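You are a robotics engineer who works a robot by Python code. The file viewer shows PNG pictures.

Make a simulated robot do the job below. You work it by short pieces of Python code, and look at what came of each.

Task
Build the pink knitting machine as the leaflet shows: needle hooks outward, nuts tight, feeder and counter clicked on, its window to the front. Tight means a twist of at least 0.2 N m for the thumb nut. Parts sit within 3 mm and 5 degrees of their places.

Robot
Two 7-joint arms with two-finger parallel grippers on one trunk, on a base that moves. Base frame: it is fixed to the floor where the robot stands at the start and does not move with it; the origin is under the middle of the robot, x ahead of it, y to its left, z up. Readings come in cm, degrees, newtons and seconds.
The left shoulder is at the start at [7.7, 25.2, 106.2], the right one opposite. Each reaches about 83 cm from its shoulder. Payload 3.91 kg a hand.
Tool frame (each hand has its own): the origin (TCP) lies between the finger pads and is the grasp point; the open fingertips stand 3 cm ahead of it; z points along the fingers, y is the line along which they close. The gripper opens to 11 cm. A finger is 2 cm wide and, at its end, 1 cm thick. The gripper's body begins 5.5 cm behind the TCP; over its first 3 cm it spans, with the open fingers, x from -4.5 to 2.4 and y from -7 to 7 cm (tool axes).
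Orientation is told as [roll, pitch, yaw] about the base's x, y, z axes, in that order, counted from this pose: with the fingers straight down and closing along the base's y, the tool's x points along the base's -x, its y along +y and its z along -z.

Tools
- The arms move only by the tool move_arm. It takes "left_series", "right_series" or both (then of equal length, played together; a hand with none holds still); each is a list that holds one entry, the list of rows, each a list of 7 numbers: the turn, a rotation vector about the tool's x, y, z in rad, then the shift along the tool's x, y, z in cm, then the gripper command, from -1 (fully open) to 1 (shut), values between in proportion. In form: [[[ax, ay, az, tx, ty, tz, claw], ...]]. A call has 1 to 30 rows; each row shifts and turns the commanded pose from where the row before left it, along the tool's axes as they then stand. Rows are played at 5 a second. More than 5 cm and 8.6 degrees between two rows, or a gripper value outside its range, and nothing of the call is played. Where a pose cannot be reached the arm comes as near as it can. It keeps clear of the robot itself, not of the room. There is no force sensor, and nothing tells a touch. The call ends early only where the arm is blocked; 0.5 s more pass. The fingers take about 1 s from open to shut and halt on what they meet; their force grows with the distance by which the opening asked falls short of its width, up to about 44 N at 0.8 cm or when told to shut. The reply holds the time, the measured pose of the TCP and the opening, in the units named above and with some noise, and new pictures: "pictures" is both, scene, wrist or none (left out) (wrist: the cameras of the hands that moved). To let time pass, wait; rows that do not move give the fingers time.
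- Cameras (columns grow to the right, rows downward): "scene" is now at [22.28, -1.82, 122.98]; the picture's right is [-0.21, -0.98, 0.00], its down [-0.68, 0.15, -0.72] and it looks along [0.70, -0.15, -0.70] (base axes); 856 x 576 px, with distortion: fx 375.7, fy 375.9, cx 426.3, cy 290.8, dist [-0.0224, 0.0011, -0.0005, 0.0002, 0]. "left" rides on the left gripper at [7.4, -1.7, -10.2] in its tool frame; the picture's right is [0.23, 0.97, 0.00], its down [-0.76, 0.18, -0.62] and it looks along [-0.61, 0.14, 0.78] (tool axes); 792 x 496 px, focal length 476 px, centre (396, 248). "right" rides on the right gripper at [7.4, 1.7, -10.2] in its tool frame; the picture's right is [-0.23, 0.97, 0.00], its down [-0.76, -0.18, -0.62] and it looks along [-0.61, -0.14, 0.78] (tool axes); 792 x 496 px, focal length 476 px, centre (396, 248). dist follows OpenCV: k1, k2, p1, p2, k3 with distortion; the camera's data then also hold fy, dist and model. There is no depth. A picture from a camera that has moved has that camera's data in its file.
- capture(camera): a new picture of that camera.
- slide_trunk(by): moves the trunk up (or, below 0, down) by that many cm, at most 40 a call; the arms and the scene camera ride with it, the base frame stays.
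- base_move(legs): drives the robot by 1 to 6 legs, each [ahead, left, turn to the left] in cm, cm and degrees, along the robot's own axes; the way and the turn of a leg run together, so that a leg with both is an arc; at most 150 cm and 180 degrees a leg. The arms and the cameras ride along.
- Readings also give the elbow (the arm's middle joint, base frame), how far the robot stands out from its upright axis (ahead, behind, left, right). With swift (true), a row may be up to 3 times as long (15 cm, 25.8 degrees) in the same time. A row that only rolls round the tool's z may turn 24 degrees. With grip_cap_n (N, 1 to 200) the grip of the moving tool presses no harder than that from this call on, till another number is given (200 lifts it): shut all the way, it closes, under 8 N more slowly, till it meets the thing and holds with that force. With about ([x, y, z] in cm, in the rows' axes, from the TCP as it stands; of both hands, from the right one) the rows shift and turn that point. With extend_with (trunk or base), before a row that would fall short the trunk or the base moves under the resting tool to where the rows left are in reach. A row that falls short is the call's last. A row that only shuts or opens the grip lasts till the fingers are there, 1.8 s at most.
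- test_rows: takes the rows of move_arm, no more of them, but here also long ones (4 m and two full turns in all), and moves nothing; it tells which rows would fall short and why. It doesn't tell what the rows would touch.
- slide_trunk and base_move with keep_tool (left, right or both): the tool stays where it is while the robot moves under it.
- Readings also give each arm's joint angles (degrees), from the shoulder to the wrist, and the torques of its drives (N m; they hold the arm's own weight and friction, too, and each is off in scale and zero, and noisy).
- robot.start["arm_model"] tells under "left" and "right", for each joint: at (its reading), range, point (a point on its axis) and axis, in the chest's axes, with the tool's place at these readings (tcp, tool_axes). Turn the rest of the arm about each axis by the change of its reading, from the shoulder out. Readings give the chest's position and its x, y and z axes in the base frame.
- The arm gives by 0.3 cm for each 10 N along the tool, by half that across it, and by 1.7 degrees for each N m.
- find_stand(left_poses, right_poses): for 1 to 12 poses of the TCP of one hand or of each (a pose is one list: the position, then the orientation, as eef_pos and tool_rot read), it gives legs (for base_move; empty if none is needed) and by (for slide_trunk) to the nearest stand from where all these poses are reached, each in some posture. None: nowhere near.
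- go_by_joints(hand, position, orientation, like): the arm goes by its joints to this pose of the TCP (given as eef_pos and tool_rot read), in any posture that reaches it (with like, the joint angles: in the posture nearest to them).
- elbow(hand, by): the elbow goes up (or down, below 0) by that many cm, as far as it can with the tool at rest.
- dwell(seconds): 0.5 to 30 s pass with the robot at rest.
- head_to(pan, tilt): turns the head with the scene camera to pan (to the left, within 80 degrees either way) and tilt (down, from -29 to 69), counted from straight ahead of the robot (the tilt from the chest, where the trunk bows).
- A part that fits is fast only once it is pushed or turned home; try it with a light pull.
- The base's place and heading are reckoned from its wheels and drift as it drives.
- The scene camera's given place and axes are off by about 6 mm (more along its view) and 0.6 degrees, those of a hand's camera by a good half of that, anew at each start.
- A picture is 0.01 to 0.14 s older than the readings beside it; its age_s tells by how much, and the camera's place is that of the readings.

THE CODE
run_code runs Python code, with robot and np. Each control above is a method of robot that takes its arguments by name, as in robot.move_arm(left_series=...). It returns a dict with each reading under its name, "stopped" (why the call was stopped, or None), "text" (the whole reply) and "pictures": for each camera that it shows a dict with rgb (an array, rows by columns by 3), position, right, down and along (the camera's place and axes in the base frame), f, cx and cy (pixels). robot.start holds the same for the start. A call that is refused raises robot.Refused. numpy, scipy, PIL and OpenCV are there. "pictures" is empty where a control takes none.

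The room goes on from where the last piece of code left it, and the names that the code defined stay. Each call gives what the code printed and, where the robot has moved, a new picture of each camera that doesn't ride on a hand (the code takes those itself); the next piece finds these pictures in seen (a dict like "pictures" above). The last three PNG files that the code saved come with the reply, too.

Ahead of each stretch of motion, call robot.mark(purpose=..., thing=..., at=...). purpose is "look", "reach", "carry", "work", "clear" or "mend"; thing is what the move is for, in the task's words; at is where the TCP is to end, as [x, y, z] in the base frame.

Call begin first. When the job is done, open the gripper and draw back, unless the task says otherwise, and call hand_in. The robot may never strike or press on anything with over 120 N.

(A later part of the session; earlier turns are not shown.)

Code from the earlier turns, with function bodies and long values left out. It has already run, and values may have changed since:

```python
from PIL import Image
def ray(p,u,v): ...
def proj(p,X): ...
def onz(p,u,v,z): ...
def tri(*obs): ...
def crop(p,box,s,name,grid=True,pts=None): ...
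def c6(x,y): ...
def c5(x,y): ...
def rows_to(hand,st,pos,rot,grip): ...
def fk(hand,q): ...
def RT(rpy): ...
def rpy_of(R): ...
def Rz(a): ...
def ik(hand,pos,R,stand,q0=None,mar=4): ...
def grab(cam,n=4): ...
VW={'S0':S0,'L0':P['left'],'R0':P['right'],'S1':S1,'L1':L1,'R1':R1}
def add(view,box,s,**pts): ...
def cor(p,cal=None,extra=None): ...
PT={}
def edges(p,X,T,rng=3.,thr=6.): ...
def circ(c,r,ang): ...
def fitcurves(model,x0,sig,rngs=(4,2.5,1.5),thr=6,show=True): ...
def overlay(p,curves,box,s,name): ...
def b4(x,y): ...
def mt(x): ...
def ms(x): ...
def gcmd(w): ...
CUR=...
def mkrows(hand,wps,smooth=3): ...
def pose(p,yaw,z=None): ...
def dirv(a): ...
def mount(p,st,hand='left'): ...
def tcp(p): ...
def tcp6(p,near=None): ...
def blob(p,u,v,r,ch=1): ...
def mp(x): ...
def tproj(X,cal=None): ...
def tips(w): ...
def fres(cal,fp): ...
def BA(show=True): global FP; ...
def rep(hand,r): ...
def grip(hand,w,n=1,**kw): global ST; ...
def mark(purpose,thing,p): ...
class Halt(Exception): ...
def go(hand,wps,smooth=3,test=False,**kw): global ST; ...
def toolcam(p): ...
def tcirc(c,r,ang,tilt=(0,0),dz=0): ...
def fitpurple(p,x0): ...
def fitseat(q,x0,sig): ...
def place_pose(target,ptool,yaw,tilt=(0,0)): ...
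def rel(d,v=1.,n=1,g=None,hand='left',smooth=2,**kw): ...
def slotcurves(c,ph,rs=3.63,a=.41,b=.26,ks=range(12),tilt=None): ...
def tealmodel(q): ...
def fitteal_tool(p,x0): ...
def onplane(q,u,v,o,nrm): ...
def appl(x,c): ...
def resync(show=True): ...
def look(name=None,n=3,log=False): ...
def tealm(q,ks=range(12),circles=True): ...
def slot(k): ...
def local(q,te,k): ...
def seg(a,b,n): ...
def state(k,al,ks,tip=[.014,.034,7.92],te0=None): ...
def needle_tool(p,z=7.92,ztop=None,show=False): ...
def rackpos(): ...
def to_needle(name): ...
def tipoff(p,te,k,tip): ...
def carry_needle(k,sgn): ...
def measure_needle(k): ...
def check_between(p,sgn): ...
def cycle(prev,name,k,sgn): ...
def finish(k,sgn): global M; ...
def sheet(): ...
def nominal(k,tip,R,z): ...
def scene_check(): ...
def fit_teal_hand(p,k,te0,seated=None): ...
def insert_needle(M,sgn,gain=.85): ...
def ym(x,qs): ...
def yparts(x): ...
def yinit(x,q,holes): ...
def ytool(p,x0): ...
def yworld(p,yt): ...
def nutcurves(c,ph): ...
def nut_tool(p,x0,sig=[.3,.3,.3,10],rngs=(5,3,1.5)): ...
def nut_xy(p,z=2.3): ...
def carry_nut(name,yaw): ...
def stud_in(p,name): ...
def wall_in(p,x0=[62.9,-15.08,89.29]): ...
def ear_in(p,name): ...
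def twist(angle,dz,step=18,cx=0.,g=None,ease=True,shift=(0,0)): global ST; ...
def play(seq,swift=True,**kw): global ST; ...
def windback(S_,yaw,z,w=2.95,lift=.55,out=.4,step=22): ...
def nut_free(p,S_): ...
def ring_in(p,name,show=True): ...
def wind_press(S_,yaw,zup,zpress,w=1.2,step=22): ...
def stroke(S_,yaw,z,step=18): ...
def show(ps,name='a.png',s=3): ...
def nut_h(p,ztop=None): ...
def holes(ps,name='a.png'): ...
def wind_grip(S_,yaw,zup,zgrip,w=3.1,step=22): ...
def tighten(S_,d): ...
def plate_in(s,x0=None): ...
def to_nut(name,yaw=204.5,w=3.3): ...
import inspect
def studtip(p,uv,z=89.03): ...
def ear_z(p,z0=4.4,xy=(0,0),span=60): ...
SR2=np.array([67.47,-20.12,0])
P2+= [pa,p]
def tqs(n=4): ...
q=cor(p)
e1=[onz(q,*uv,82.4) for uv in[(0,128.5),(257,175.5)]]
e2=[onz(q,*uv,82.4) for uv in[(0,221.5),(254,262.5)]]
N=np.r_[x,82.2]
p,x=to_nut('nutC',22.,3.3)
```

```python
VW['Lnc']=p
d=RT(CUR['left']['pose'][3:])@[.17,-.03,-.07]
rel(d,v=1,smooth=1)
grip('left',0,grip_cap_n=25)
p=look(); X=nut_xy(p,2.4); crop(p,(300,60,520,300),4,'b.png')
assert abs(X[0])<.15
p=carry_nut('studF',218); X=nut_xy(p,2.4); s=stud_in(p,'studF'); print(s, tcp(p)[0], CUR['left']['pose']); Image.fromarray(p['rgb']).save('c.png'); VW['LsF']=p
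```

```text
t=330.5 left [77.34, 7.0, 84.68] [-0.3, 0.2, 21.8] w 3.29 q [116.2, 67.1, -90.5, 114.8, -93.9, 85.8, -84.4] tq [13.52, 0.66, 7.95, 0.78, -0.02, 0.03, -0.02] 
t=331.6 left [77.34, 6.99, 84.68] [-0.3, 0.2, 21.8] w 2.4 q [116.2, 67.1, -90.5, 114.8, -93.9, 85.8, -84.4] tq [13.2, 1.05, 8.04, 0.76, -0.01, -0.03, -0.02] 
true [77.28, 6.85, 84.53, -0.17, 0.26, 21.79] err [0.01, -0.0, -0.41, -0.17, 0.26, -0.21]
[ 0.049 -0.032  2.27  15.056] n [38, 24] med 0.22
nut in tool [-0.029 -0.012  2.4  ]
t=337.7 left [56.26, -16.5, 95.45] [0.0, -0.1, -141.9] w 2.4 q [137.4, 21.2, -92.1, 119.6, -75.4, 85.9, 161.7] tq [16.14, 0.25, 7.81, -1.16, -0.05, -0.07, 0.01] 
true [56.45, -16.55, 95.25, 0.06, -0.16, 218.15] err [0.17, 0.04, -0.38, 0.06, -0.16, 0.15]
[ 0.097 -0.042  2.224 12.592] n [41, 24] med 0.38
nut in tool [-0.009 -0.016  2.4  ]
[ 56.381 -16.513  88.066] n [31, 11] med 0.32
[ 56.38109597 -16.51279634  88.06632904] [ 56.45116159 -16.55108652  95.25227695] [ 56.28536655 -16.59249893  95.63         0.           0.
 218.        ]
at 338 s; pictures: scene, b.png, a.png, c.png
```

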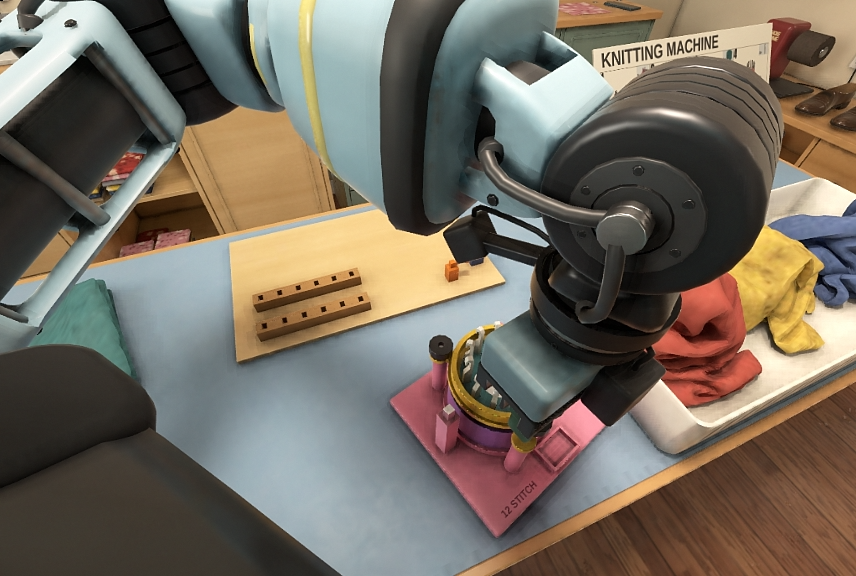

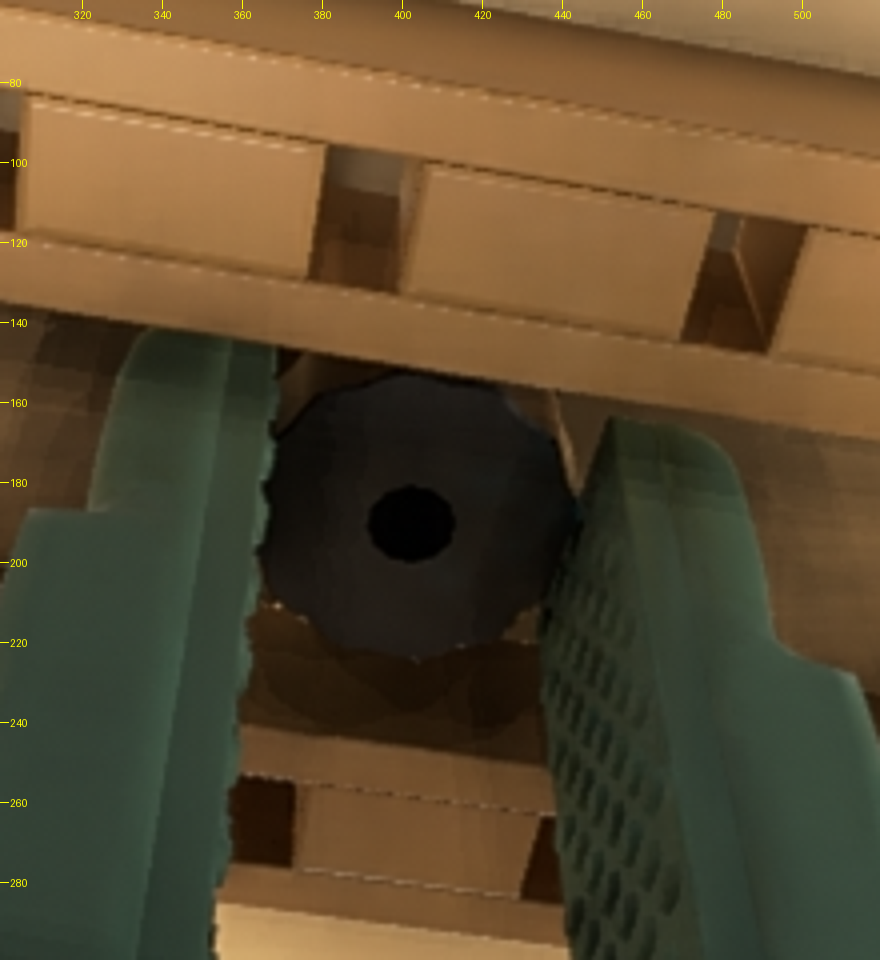

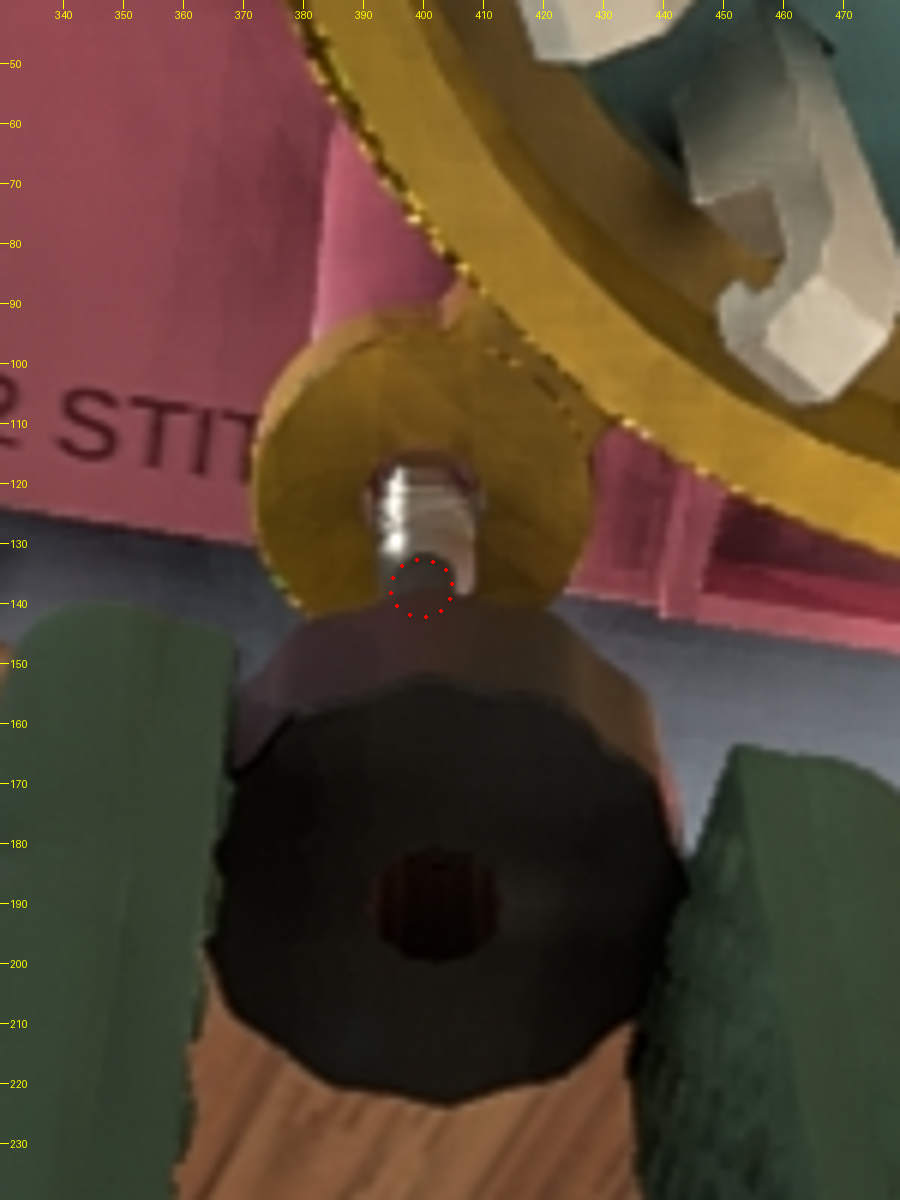

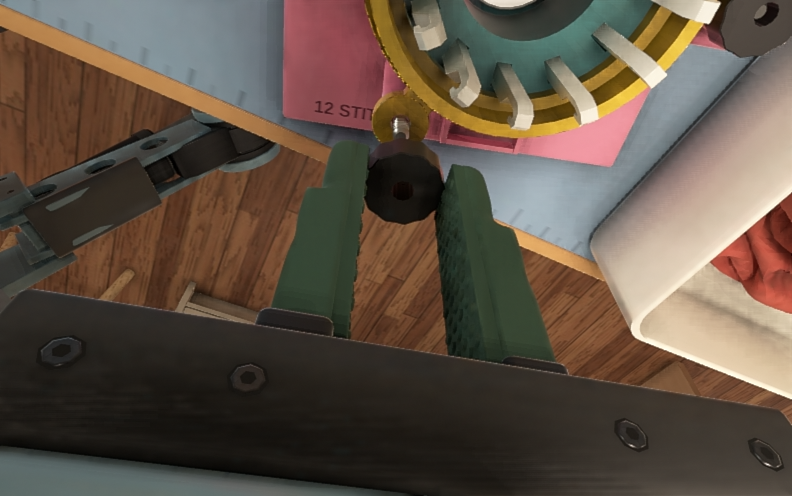

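```python
q=dict(p); q['rgb']=np.clip((p['rgb']/255.)**.7*400-30,0,255).astype(np.uint8)
crop(q,(376,100,426,150),18,'a.png')
t,R=tcp(p); print('nut bottom',t+R@[X[0],X[1],3.8])
for z in(89.03,88.93): studtip(p,(400.2,136.2),z)
qq=toolcam(p)
x=fitcurves(lambda x:[(qq,*circ(x,1.07,np.arange(-110,111,6.))),(qq,*circ(x,.366,np.arange(-70,71,10.)))],[0,-.05,7.25],[.4,.4,.4],rngs=(4,2,1.5),thr=3)
```

```text
nut bottom [ 56.42862331 -16.55381836  91.45230138]
tip [ 56.332 -16.56   89.03 ] in tool [-0.082 -0.074  6.222]
tip [ 56.302 -16.598  88.93 ] in tool [-0.129 -0.062  6.323]
[-0.057 -0.08   7.266] n [33, 11] med 0.32
at 338 s; pictures: a.png
```

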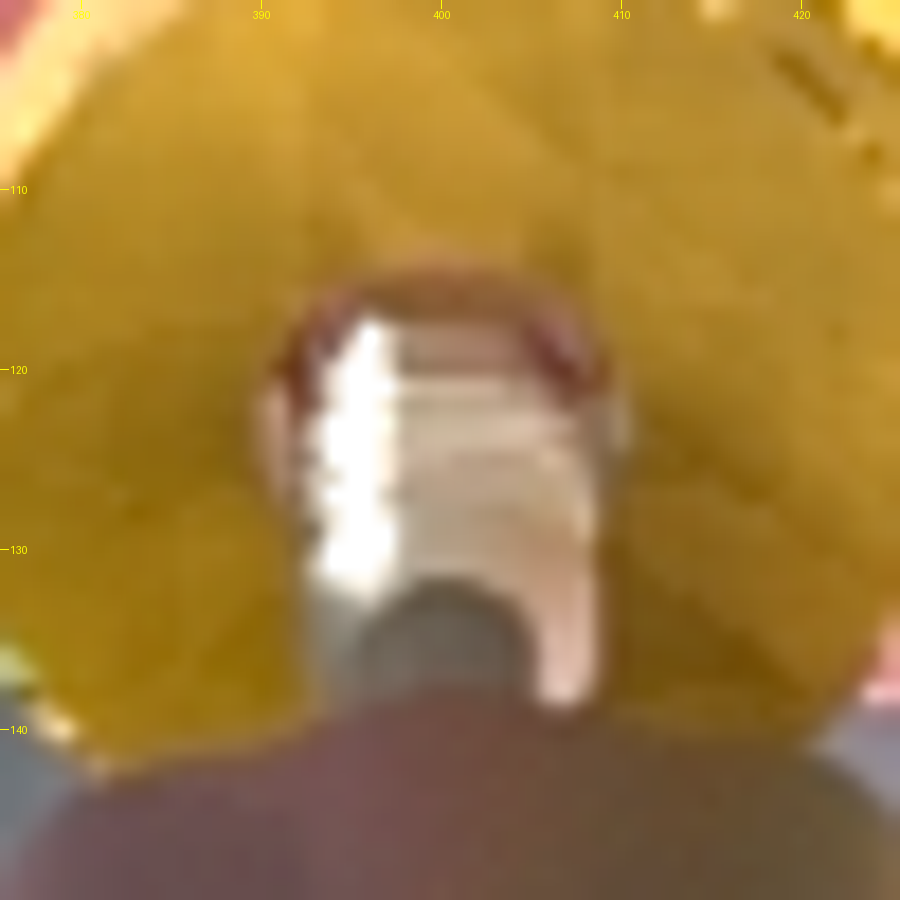

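```python
SF=CUR['left']['pose'][:3]+RT(CUR['left']['pose'][3:])@[-.1,-.05,0]
go('left',[(pose(SF,218,93.6),None,1.0),(pose(SF,218,92.9),None,.3),(pose(SF,218,92.62),None,.14)],smooth=2)
p=look(log=True); x,pts=ear_z(p,4.3,(-.01,0),45); X=nut_xy(p,2.4); P3=[p]; holes([P2[0],P2[1],p]); crop(p,(300,60,520,300),4,'b.png')
```

```text
t=339.6 left [56.06, -16.53, 93.08] [0.3, 0.0, -142.0] w 2.4 q [135.3, 20.9, -94.1, 120.5, -78.8, 84.3, 162.7] tq [11.41, -0.83, 3.72, -0.47, -0.23, -0.34, -0.01] 
true [56.17, -16.62, 92.84, 0.17, -0.03, 217.94] err [-0.01, -0.01, 0.22, 0.17, -0.03, -0.06]
[-0.01  -0.069  4.441] n [14] med 0.34
[ 0.085 -0.039  2.249 13.732] n [43, 24] med 0.27
nut in tool [-0.005 -0.016  2.4  ]
at 340 s; pictures: scene, a.png, b.png
```

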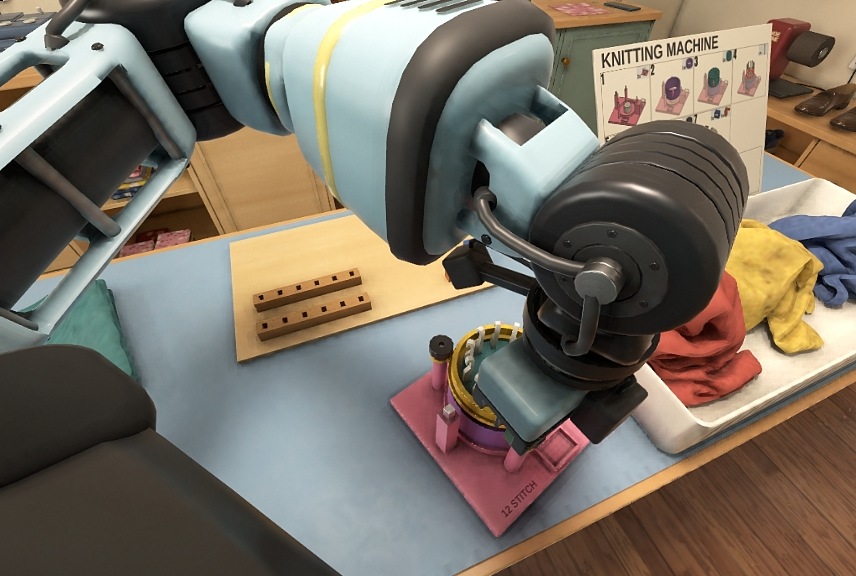

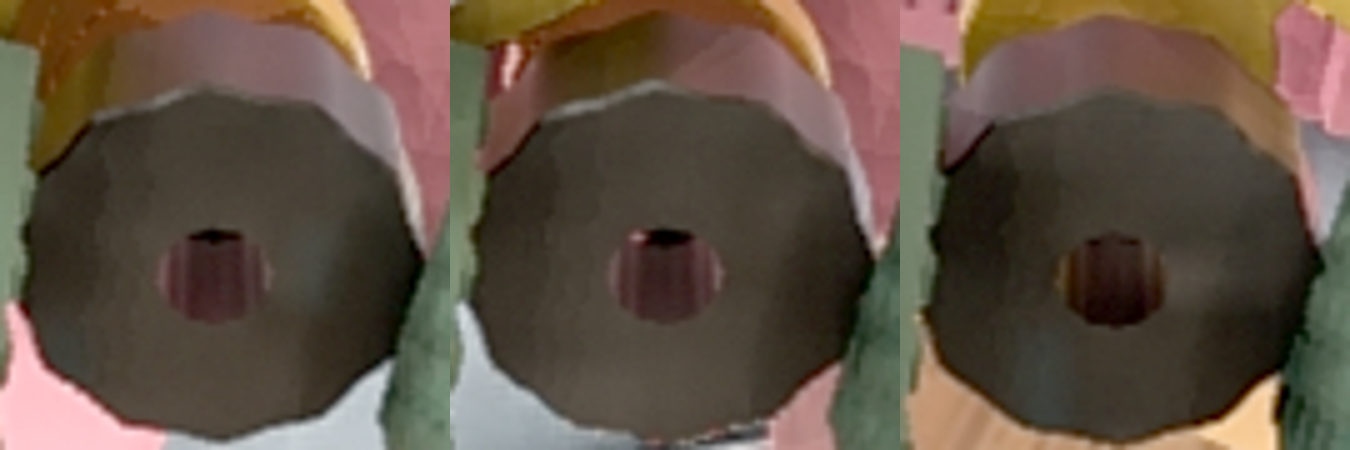

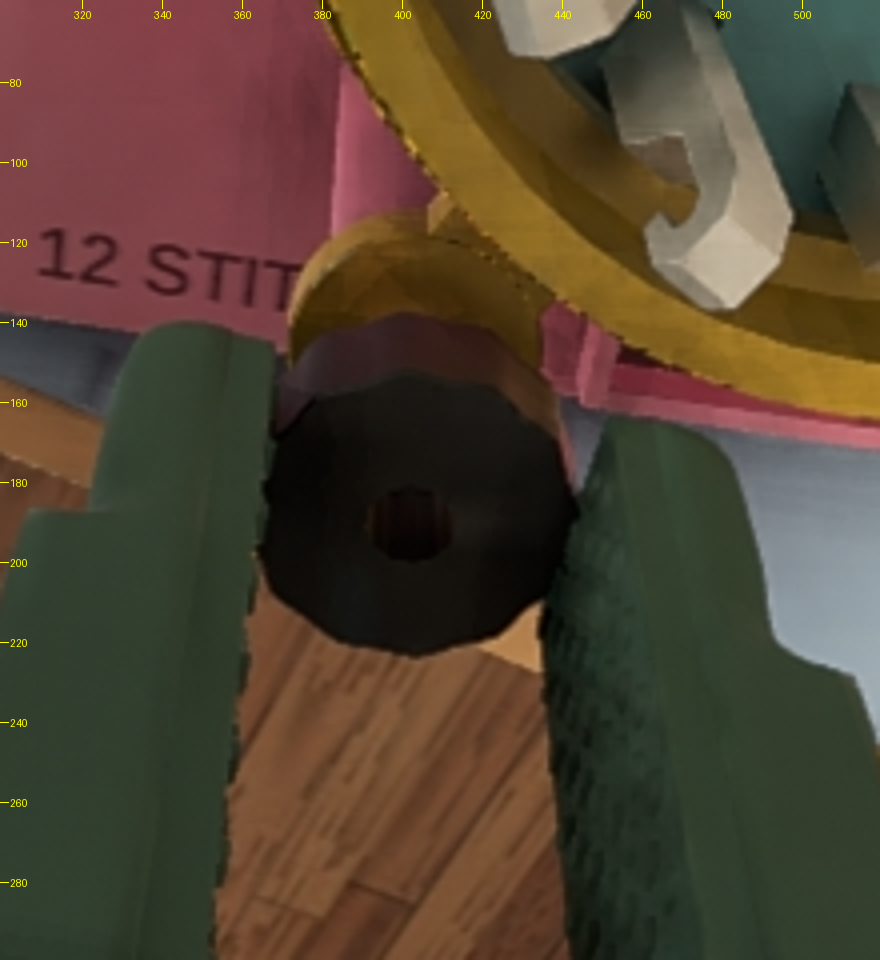

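```python
qq=toolcam(p)
an=np.r_[np.arange(-100,10,6.),np.arange(60,85,6.)]
for z in(4.66,4.74,4.82):
    x=fitcurves(lambda x:[(qq,*circ([x[0],x[1],z],1.07,an))],[0.12,-.02],[.4,.4],rngs=(3,2,1.5),thr=3)
crop(p,(350,90,460,200),8,'a.png',pts=proj(qq,circ([x[0],x[1],z],1.07,an)[0]))
```

```text
[ 0.244 -0.03 ] n [24] med 0.21
[ 0.215 -0.021] n [23] med 0.19
[ 0.183 -0.009] n [23] med 0.28
at 340 s; pictures: a.png
```

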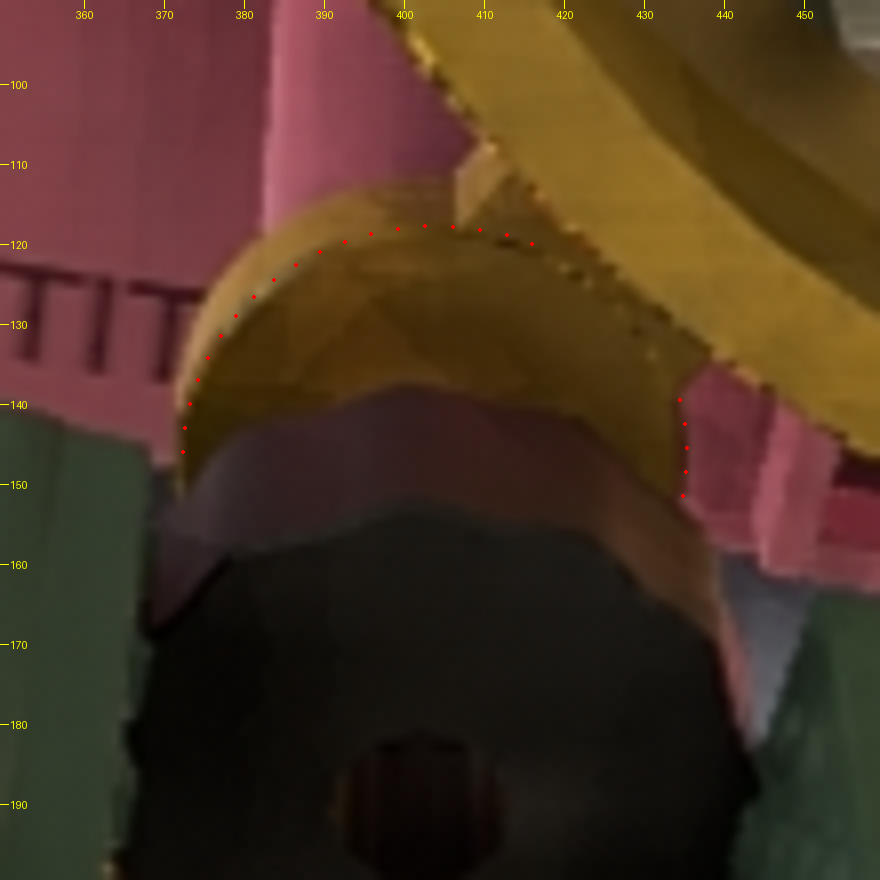

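```python
mark('mend','thumb nut',pose(SF,0,92.3))
SF1=SF+RT(CUR['left']['pose'][3:])@[.16,0,0]; g=CUR['left']['g']
play([(pose(SF,218,93.0),g),(pose((SF+SF1)/2,218,93.15),g),(pose(SF1,218,93.15),g),(pose(SF1,218,93.0),g),(pose(SF1,218,92.85),g),(pose(SF1,218,92.7),g)],swift=False)
p=look(log=True); X=nut_xy(p,2.4); qq=toolcam(p); z=tcp(p)[0][2]-88.1
x=fitcurves(lambda x:[(qq,*circ([x[0],x[1],z],1.07,an[:-4]))],[0.02,-.02],[.4,.4],rngs=(5,3,1.5),thr=3)
P3=[p]; holes([P2[0],P2[1],p]); crop(p,(300,60,520,300),4,'b.png')
```

```text
t=341.0 left [56.33, -16.53, 92.52] [0.0, -0.2, -142.0] w 2.4 q [134.7, 21.2, -94.5, 120.8, -79.4, 83.9, 162.5] tq [16.5, 1.32, 7.93, -0.66, -0.01, 0.1, 0.01] 
true [56.31, -16.55, 92.33, -0.09, -0.17, 218.06] err [0.01, -0.04, -0.37, -0.09, -0.17, 0.06]
[-4.1000e-02 -1.1000e-02  2.4270e+00  1.4032e+01] n [45, 20] med 0.29
nut in tool [-0.024 -0.015  2.4  ]
[-0.021 -0.034] n [18] med 0.23
at 341 s; pictures: scene, a.png, b.png
```

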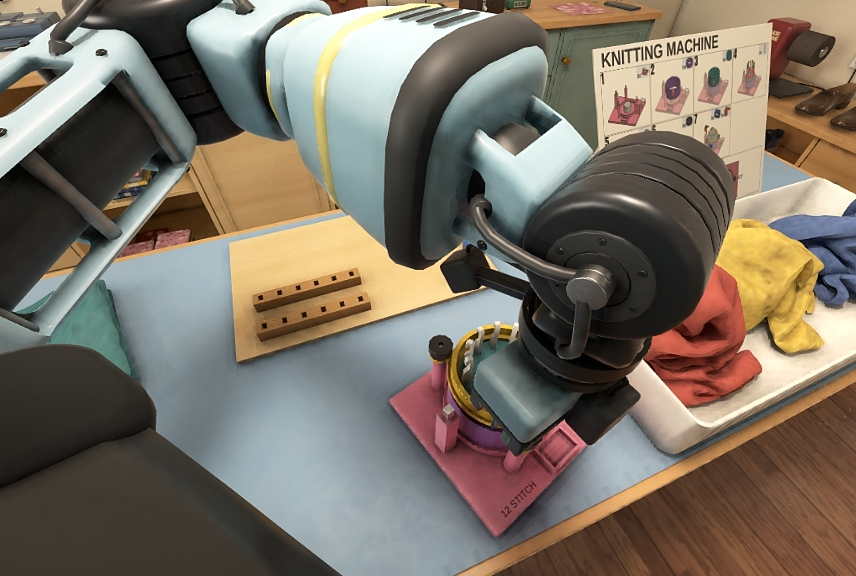

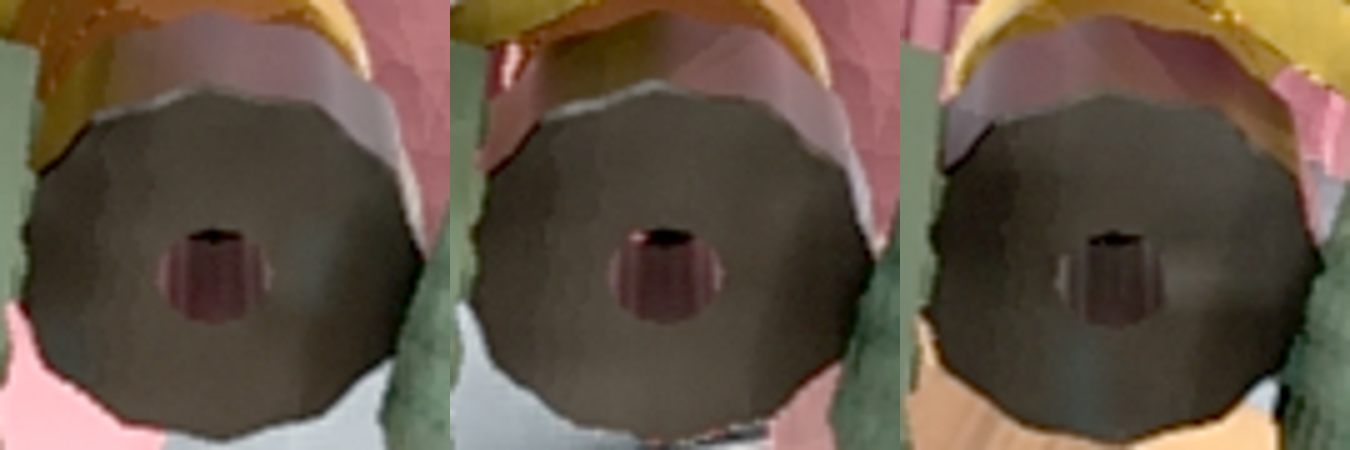

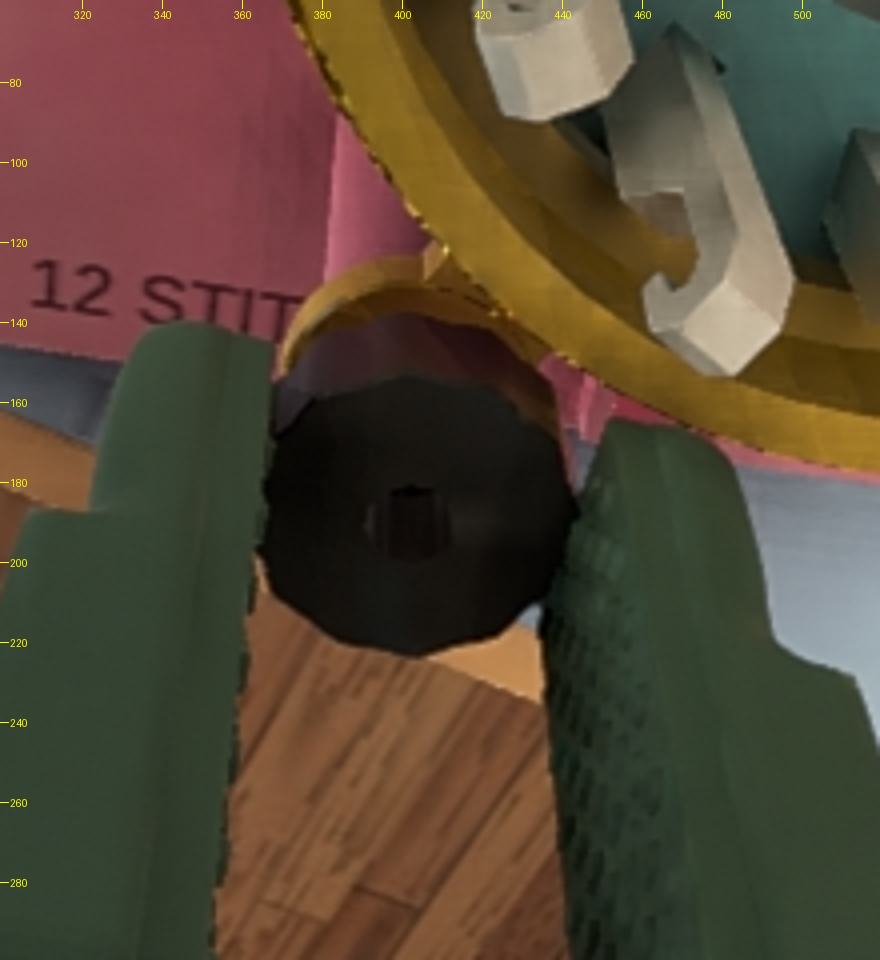

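```python
mark('work','thumb nut',pose(SF1,0,92.1))
twist(325,.09,step=20)
p=look('LF1',log=True); X=nut_xy(p,2.4); P3.append(p); Image.fromarray(p['rgb']).save('b.png')
holes(P3)
```

```text
t=344.9 left [56.19, -16.46, 92.37] [-0.2, 0.0, -107.2] w 2.4 q [122.3, 20.9, -82.5, 120.6, -85.4, 96.3, -161.1] tq [15.5, 0.73, 6.84, -0.35, -0.49, 0.5, -0.07] 
true [56.33, -16.38, 92.23, -0.27, 0.14, -107.16] err [0.03, 0.13, -0.38, -0.27, 0.14, -0.16]
[ 1.1000e-02 -1.0000e-02  2.3450e+00  1.6335e+01] n [43, 20] med 0.26
nut in tool [-2.2e-02 -1.0e-03  2.4e+00]
at 345 s; pictures: scene, b.png, a.png
```

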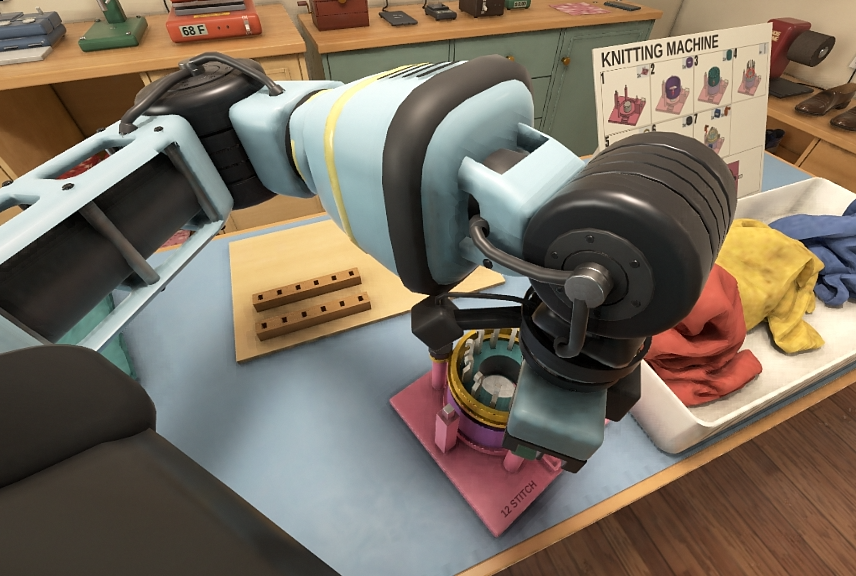

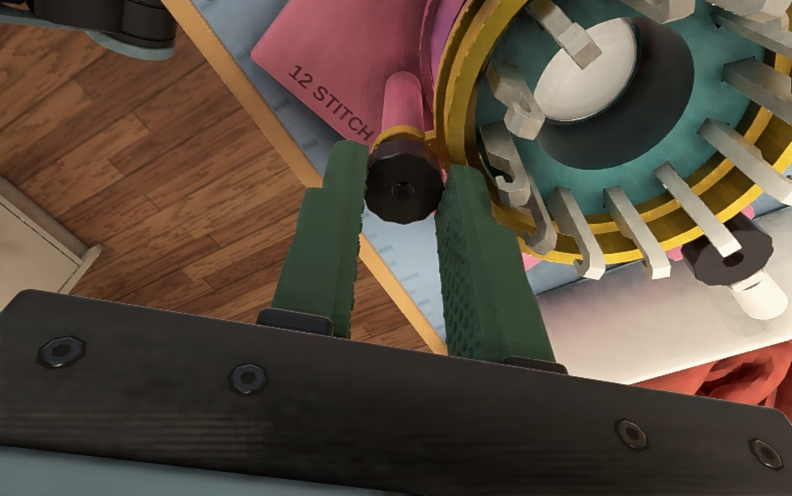

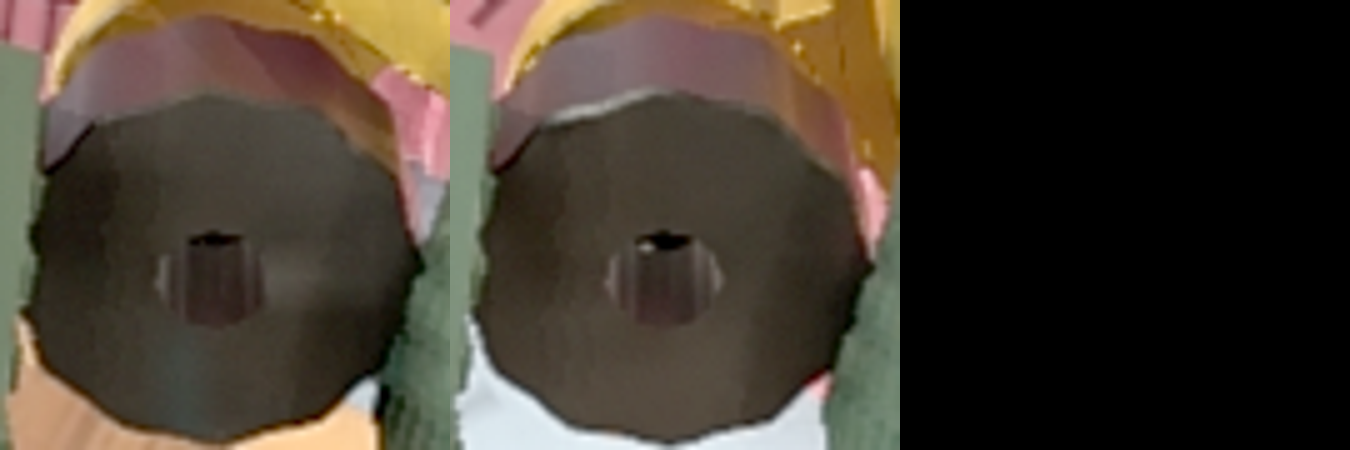

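```python
SF2=np.array([56.30,-16.52,0])
grip('left',2.78)
wind_press(SF2,220,93.4,92.62)
p=look(log=True); X=nut_xy(p,2.89); P3.append(p); holes(P3)
```

```text
t=345.8 left [56.44, -16.33, 92.38] [0.3, 0.1, -107.3] w 2.79 q [122.4, 20.8, -82.6, 120.9, -85.9, 96.4, -160.9] tq [15.39, -0.4, 6.72, 0.04, 0.22, 0.0, -0.03] 
t=351.0 left [56.26, -16.39, 92.91] [0.0, 0.0, -139.8] w 1.19 q [136.7, 21.0, -96.7, 120.7, -78.4, 81.8, 164.1] tq [11.76, 0.8, 3.91, -1.1, -0.42, 0.0, -0.08] 
true [56.34, -16.52, 92.65, 0.17, -0.13, 220.12] err [0.04, -0.0, 0.03, 0.17, -0.13, 0.12]
[-0.069  0.016  2.878 11.897] n [15, 23] med 0.27
nut in tool [-0.076  0.018  2.89 ]
at 351 s; pictures: scene, a.png
```

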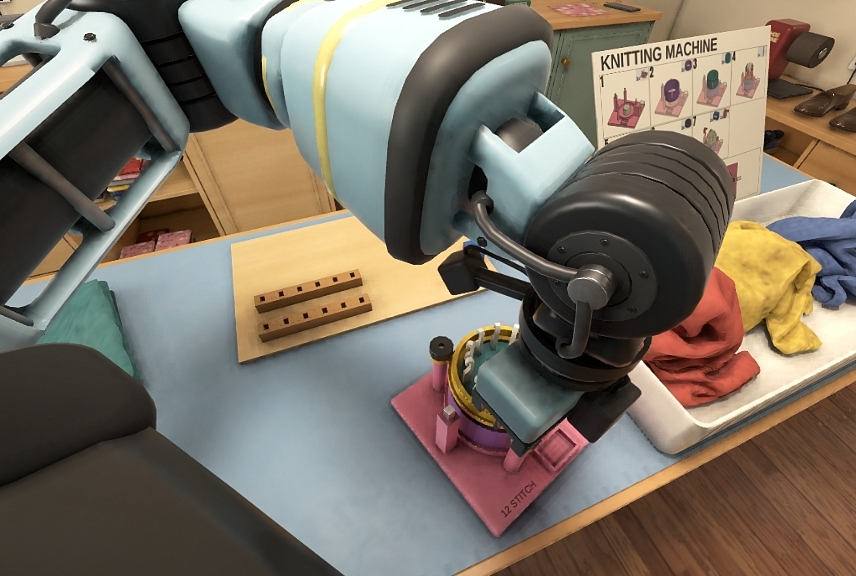

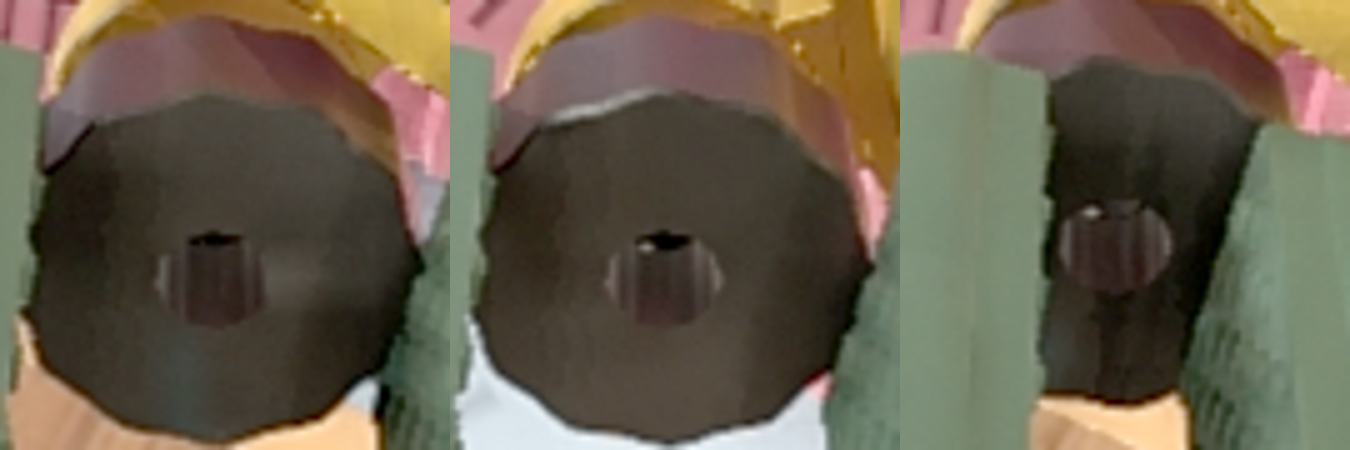

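```python
SF2=np.array([56.27,-16.55,0])
stroke(SF2,-110,92.52,step=20); p=look(); P3.append(p)
wind_press(SF2,220,93.3,92.52)
stroke(SF2,-110,92.43,step=20); p=look(); P3.append(p)
wind_press(SF2,220,93.25,92.43)
stroke(SF2,-110,92.34,step=20); p=look(); P3.append(p); holes(P3)
```

```text
t=355.0 left [56.27, -16.43, 92.81] [0.0, -0.2, -110.0] w 1.17 q [123.3, 21.0, -83.2, 120.8, -85.1, 95.3, -163.9] tq [11.17, -0.76, 3.7, 0.16, -0.22, -0.37, -0.05] 
true [56.31, -16.52, 92.56, 0.13, -0.28, -109.98] err [0.04, 0.03, 0.04, 0.13, -0.28, 0.02]
t=359.4 left [56.28, -16.45, 92.81] [0.2, 0.0, -139.7] w 1.2 q [140.8, 20.5, -99.6, 120.7, -76.0, 78.8, 163.6] tq [10.58, -1.06, 3.58, -0.76, -0.18, -0.35, -0.05] 
t=363.4 left [56.18, -16.44, 92.59] [0.1, 0.0, -110.0] w 1.19 q [126.2, 20.9, -85.0, 120.6, -83.2, 93.6, -163.9] tq [10.69, -1.45, 3.55, -0.38, -0.42, -0.78, -0.02] 
true [56.24, -16.43, 92.58, 0.02, 0.03, -109.87] err [-0.03, 0.12, 0.15, 0.02, 0.03, 0.13]
t=367.7 left [56.15, -16.46, 92.59] [0.2, 0.0, -139.8] w 1.2 q [145.7, 19.5, -104.1, 120.7, -73.2, 74.1, 162.3] tq [10.37, -1.08, 3.55, -0.92, -0.16, -0.42, -0.04] 
t=371.7 left [56.21, -16.54, 92.56] [0.1, -0.2, -109.8] w 1.14 q [126.3, 21.1, -85.8, 120.7, -83.6, 92.7, -163.8] tq [10.74, -1.13, 3.37, 0.05, -0.21, -0.37, -0.03] 
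true [56.31, -16.52, 92.48, 0.18, -0.21, -109.67] err [0.04, 0.03, 0.14, 0.18, -0.21, 0.33]
at 372 s; pictures: scene, a.png
```

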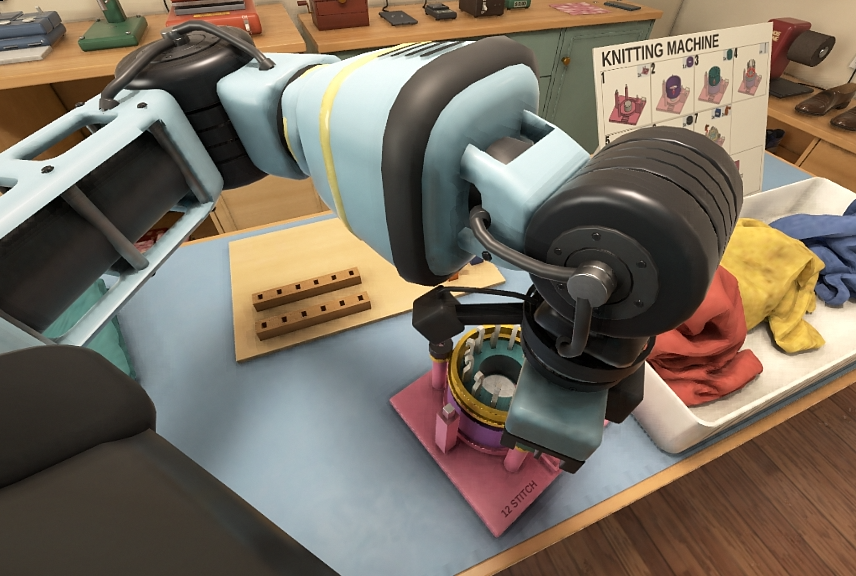

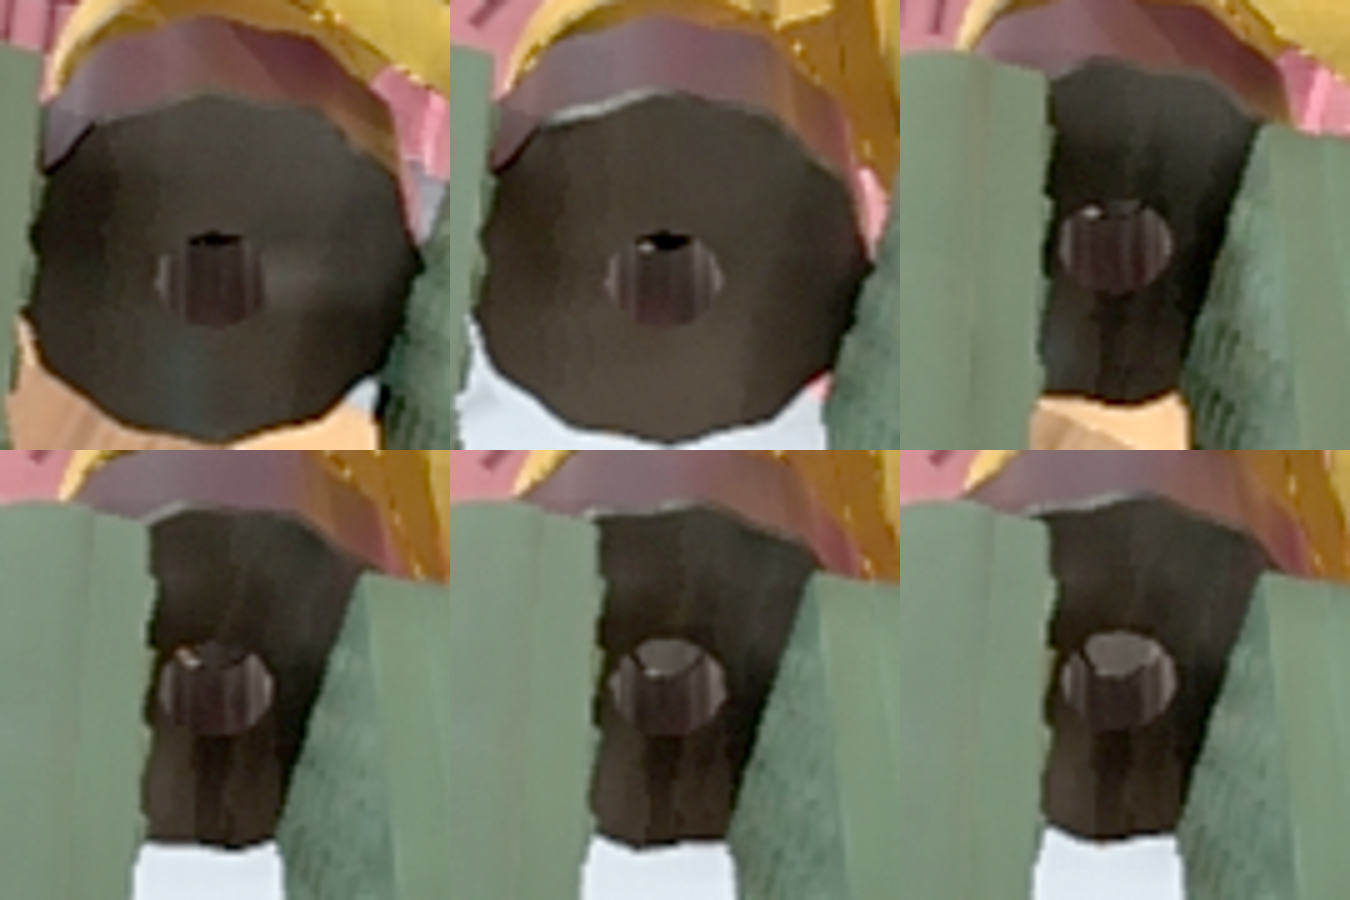

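```python
wind_press(SF2,220,93.15,92.33); pa=look()
stroke(SF2,42,92.28,step=20); pb=look('LF2')
r=stroke(SF2,28,92.28,step=7); pc=look('LF3')
holes([pa,pb,pc]); Image.fromarray(pb['rgb']).save('b.png')
```

```text
t=376.0 left [56.24, -16.52, 92.57] [0.2, 0.1, -140.0] w 1.2 q [148.7, 18.7, -106.9, 120.7, -71.4, 71.3, 161.1] tq [9.41, -0.68, 2.88, -0.63, -0.16, -0.43, -0.07] 
true [56.29, -16.5, 92.32, 0.2, 0.13, 219.98] err [0.02, 0.05, -0.01, 0.2, 0.13, -0.02]
t=378.4 left [56.27, -16.47, 92.52] [0.0, 0.1, 42.3] w 1.2 q [135.0, 21.0, -93.9, 120.6, -79.0, 84.4, -13.1] tq [10.02, -0.23, 2.27, -0.5, -0.41, 0.13, -0.16] 
true [56.16, -16.57, 92.36, -0.07, 0.06, 42.18] err [-0.11, -0.02, 0.08, -0.07, 0.06, 0.18]
t=379.4 left [56.05, -16.39, 92.52] [-0.2, 0.1, 28.2] w 1.19 q [134.3, 21.1, -93.2, 120.7, -79.4, 85.1, -26.9] tq [10.25, 1.16, 1.85, -0.72, -0.63, 0.31, -0.19] 
true [56.07, -16.56, 92.38, -0.13, 0.12, 28.3] err [-0.2, -0.01, 0.1, -0.13, 0.12, 0.3]
at 379 s; pictures: scene, a.png, b.png
```

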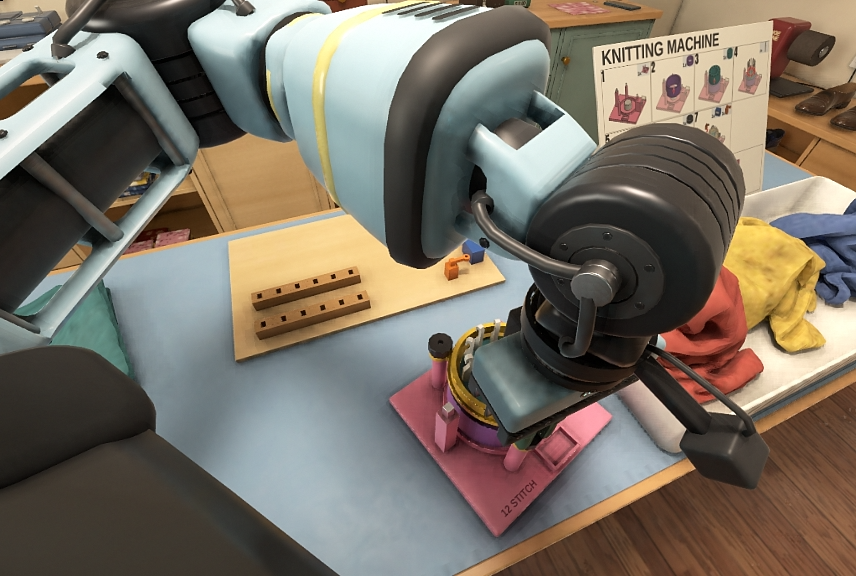

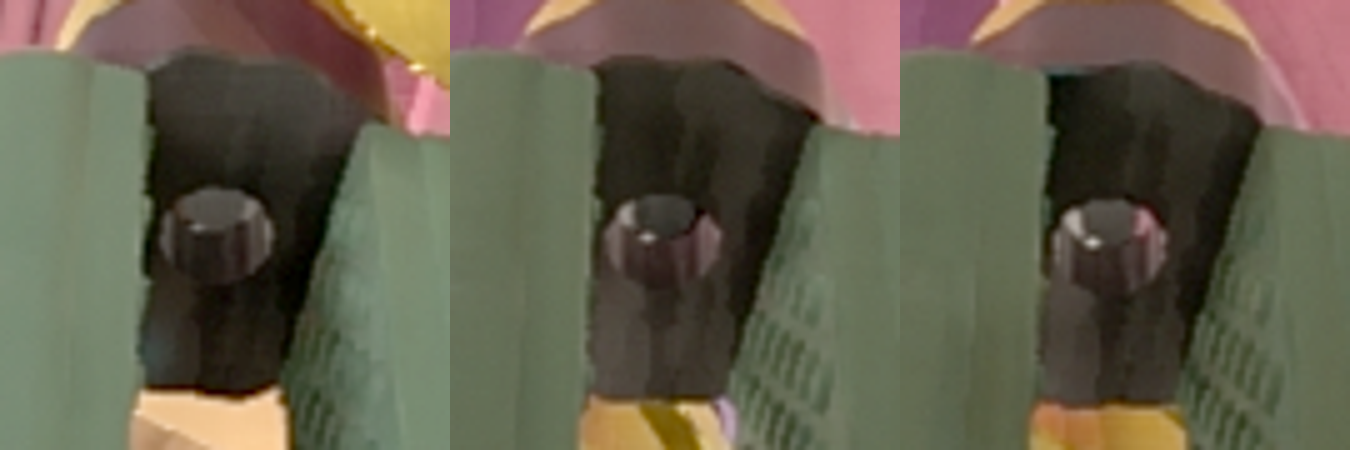

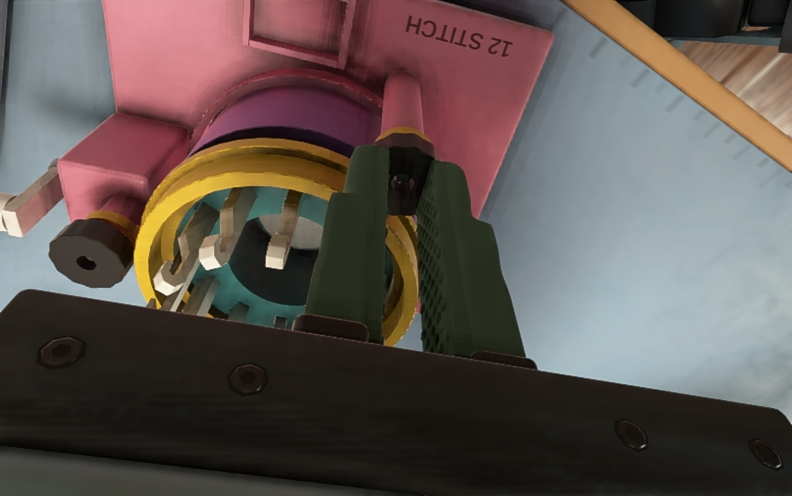

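```python
SF2=np.array([56.30,-16.53,0]); c=CUR['left']['pose']; g0=CUR['left']['g']; g=gcmd(3.1)
play([(pose(SF2,28,92.75),g0),(pose(SF2,28,93.15),g0),(pose(SF2,28,93.15),g0),(pose(SF2,28,93.15),g),(pose(SF2,28,93.15),g)]+[(pose(SF2,28,93.15+(92.05-93.15)*k),g) for k in(.25,.55,.85,1)],swift=False)
p=look('LF4',log=True); x,pts=nut_tool(p,[0,0,2.2,15],[.3,.3,.3,12],rngs=(8,4,2,1.5)); crop(p,(300,60,520,300),4,'a.png',pts=pts); X=nut_xy(p,2.15)
```

```text
t=382.0 left [56.21, -16.42, 91.52] [0.1, 0.2, 28.1] w 3.06 q [135.4, 21.1, -94.7, 120.9, -79.4, 83.8, -27.2] tq [15.31, 1.16, 7.4, -0.93, -0.1, -0.09, -0.01] 
true [56.41, -16.51, 91.4, -0.05, 0.07, 28.04] err [0.11, 0.02, -0.65, -0.05, 0.07, 0.04]
[ 0.315 -0.055  1.587 27.42 ] n [45, 21] med 0.3
[ 0.231 -0.026  1.7   14.013] n [41, 22] med 0.41
nut in tool [-0.045  0.045  2.15 ]
at 382 s; pictures: scene, a.png
```

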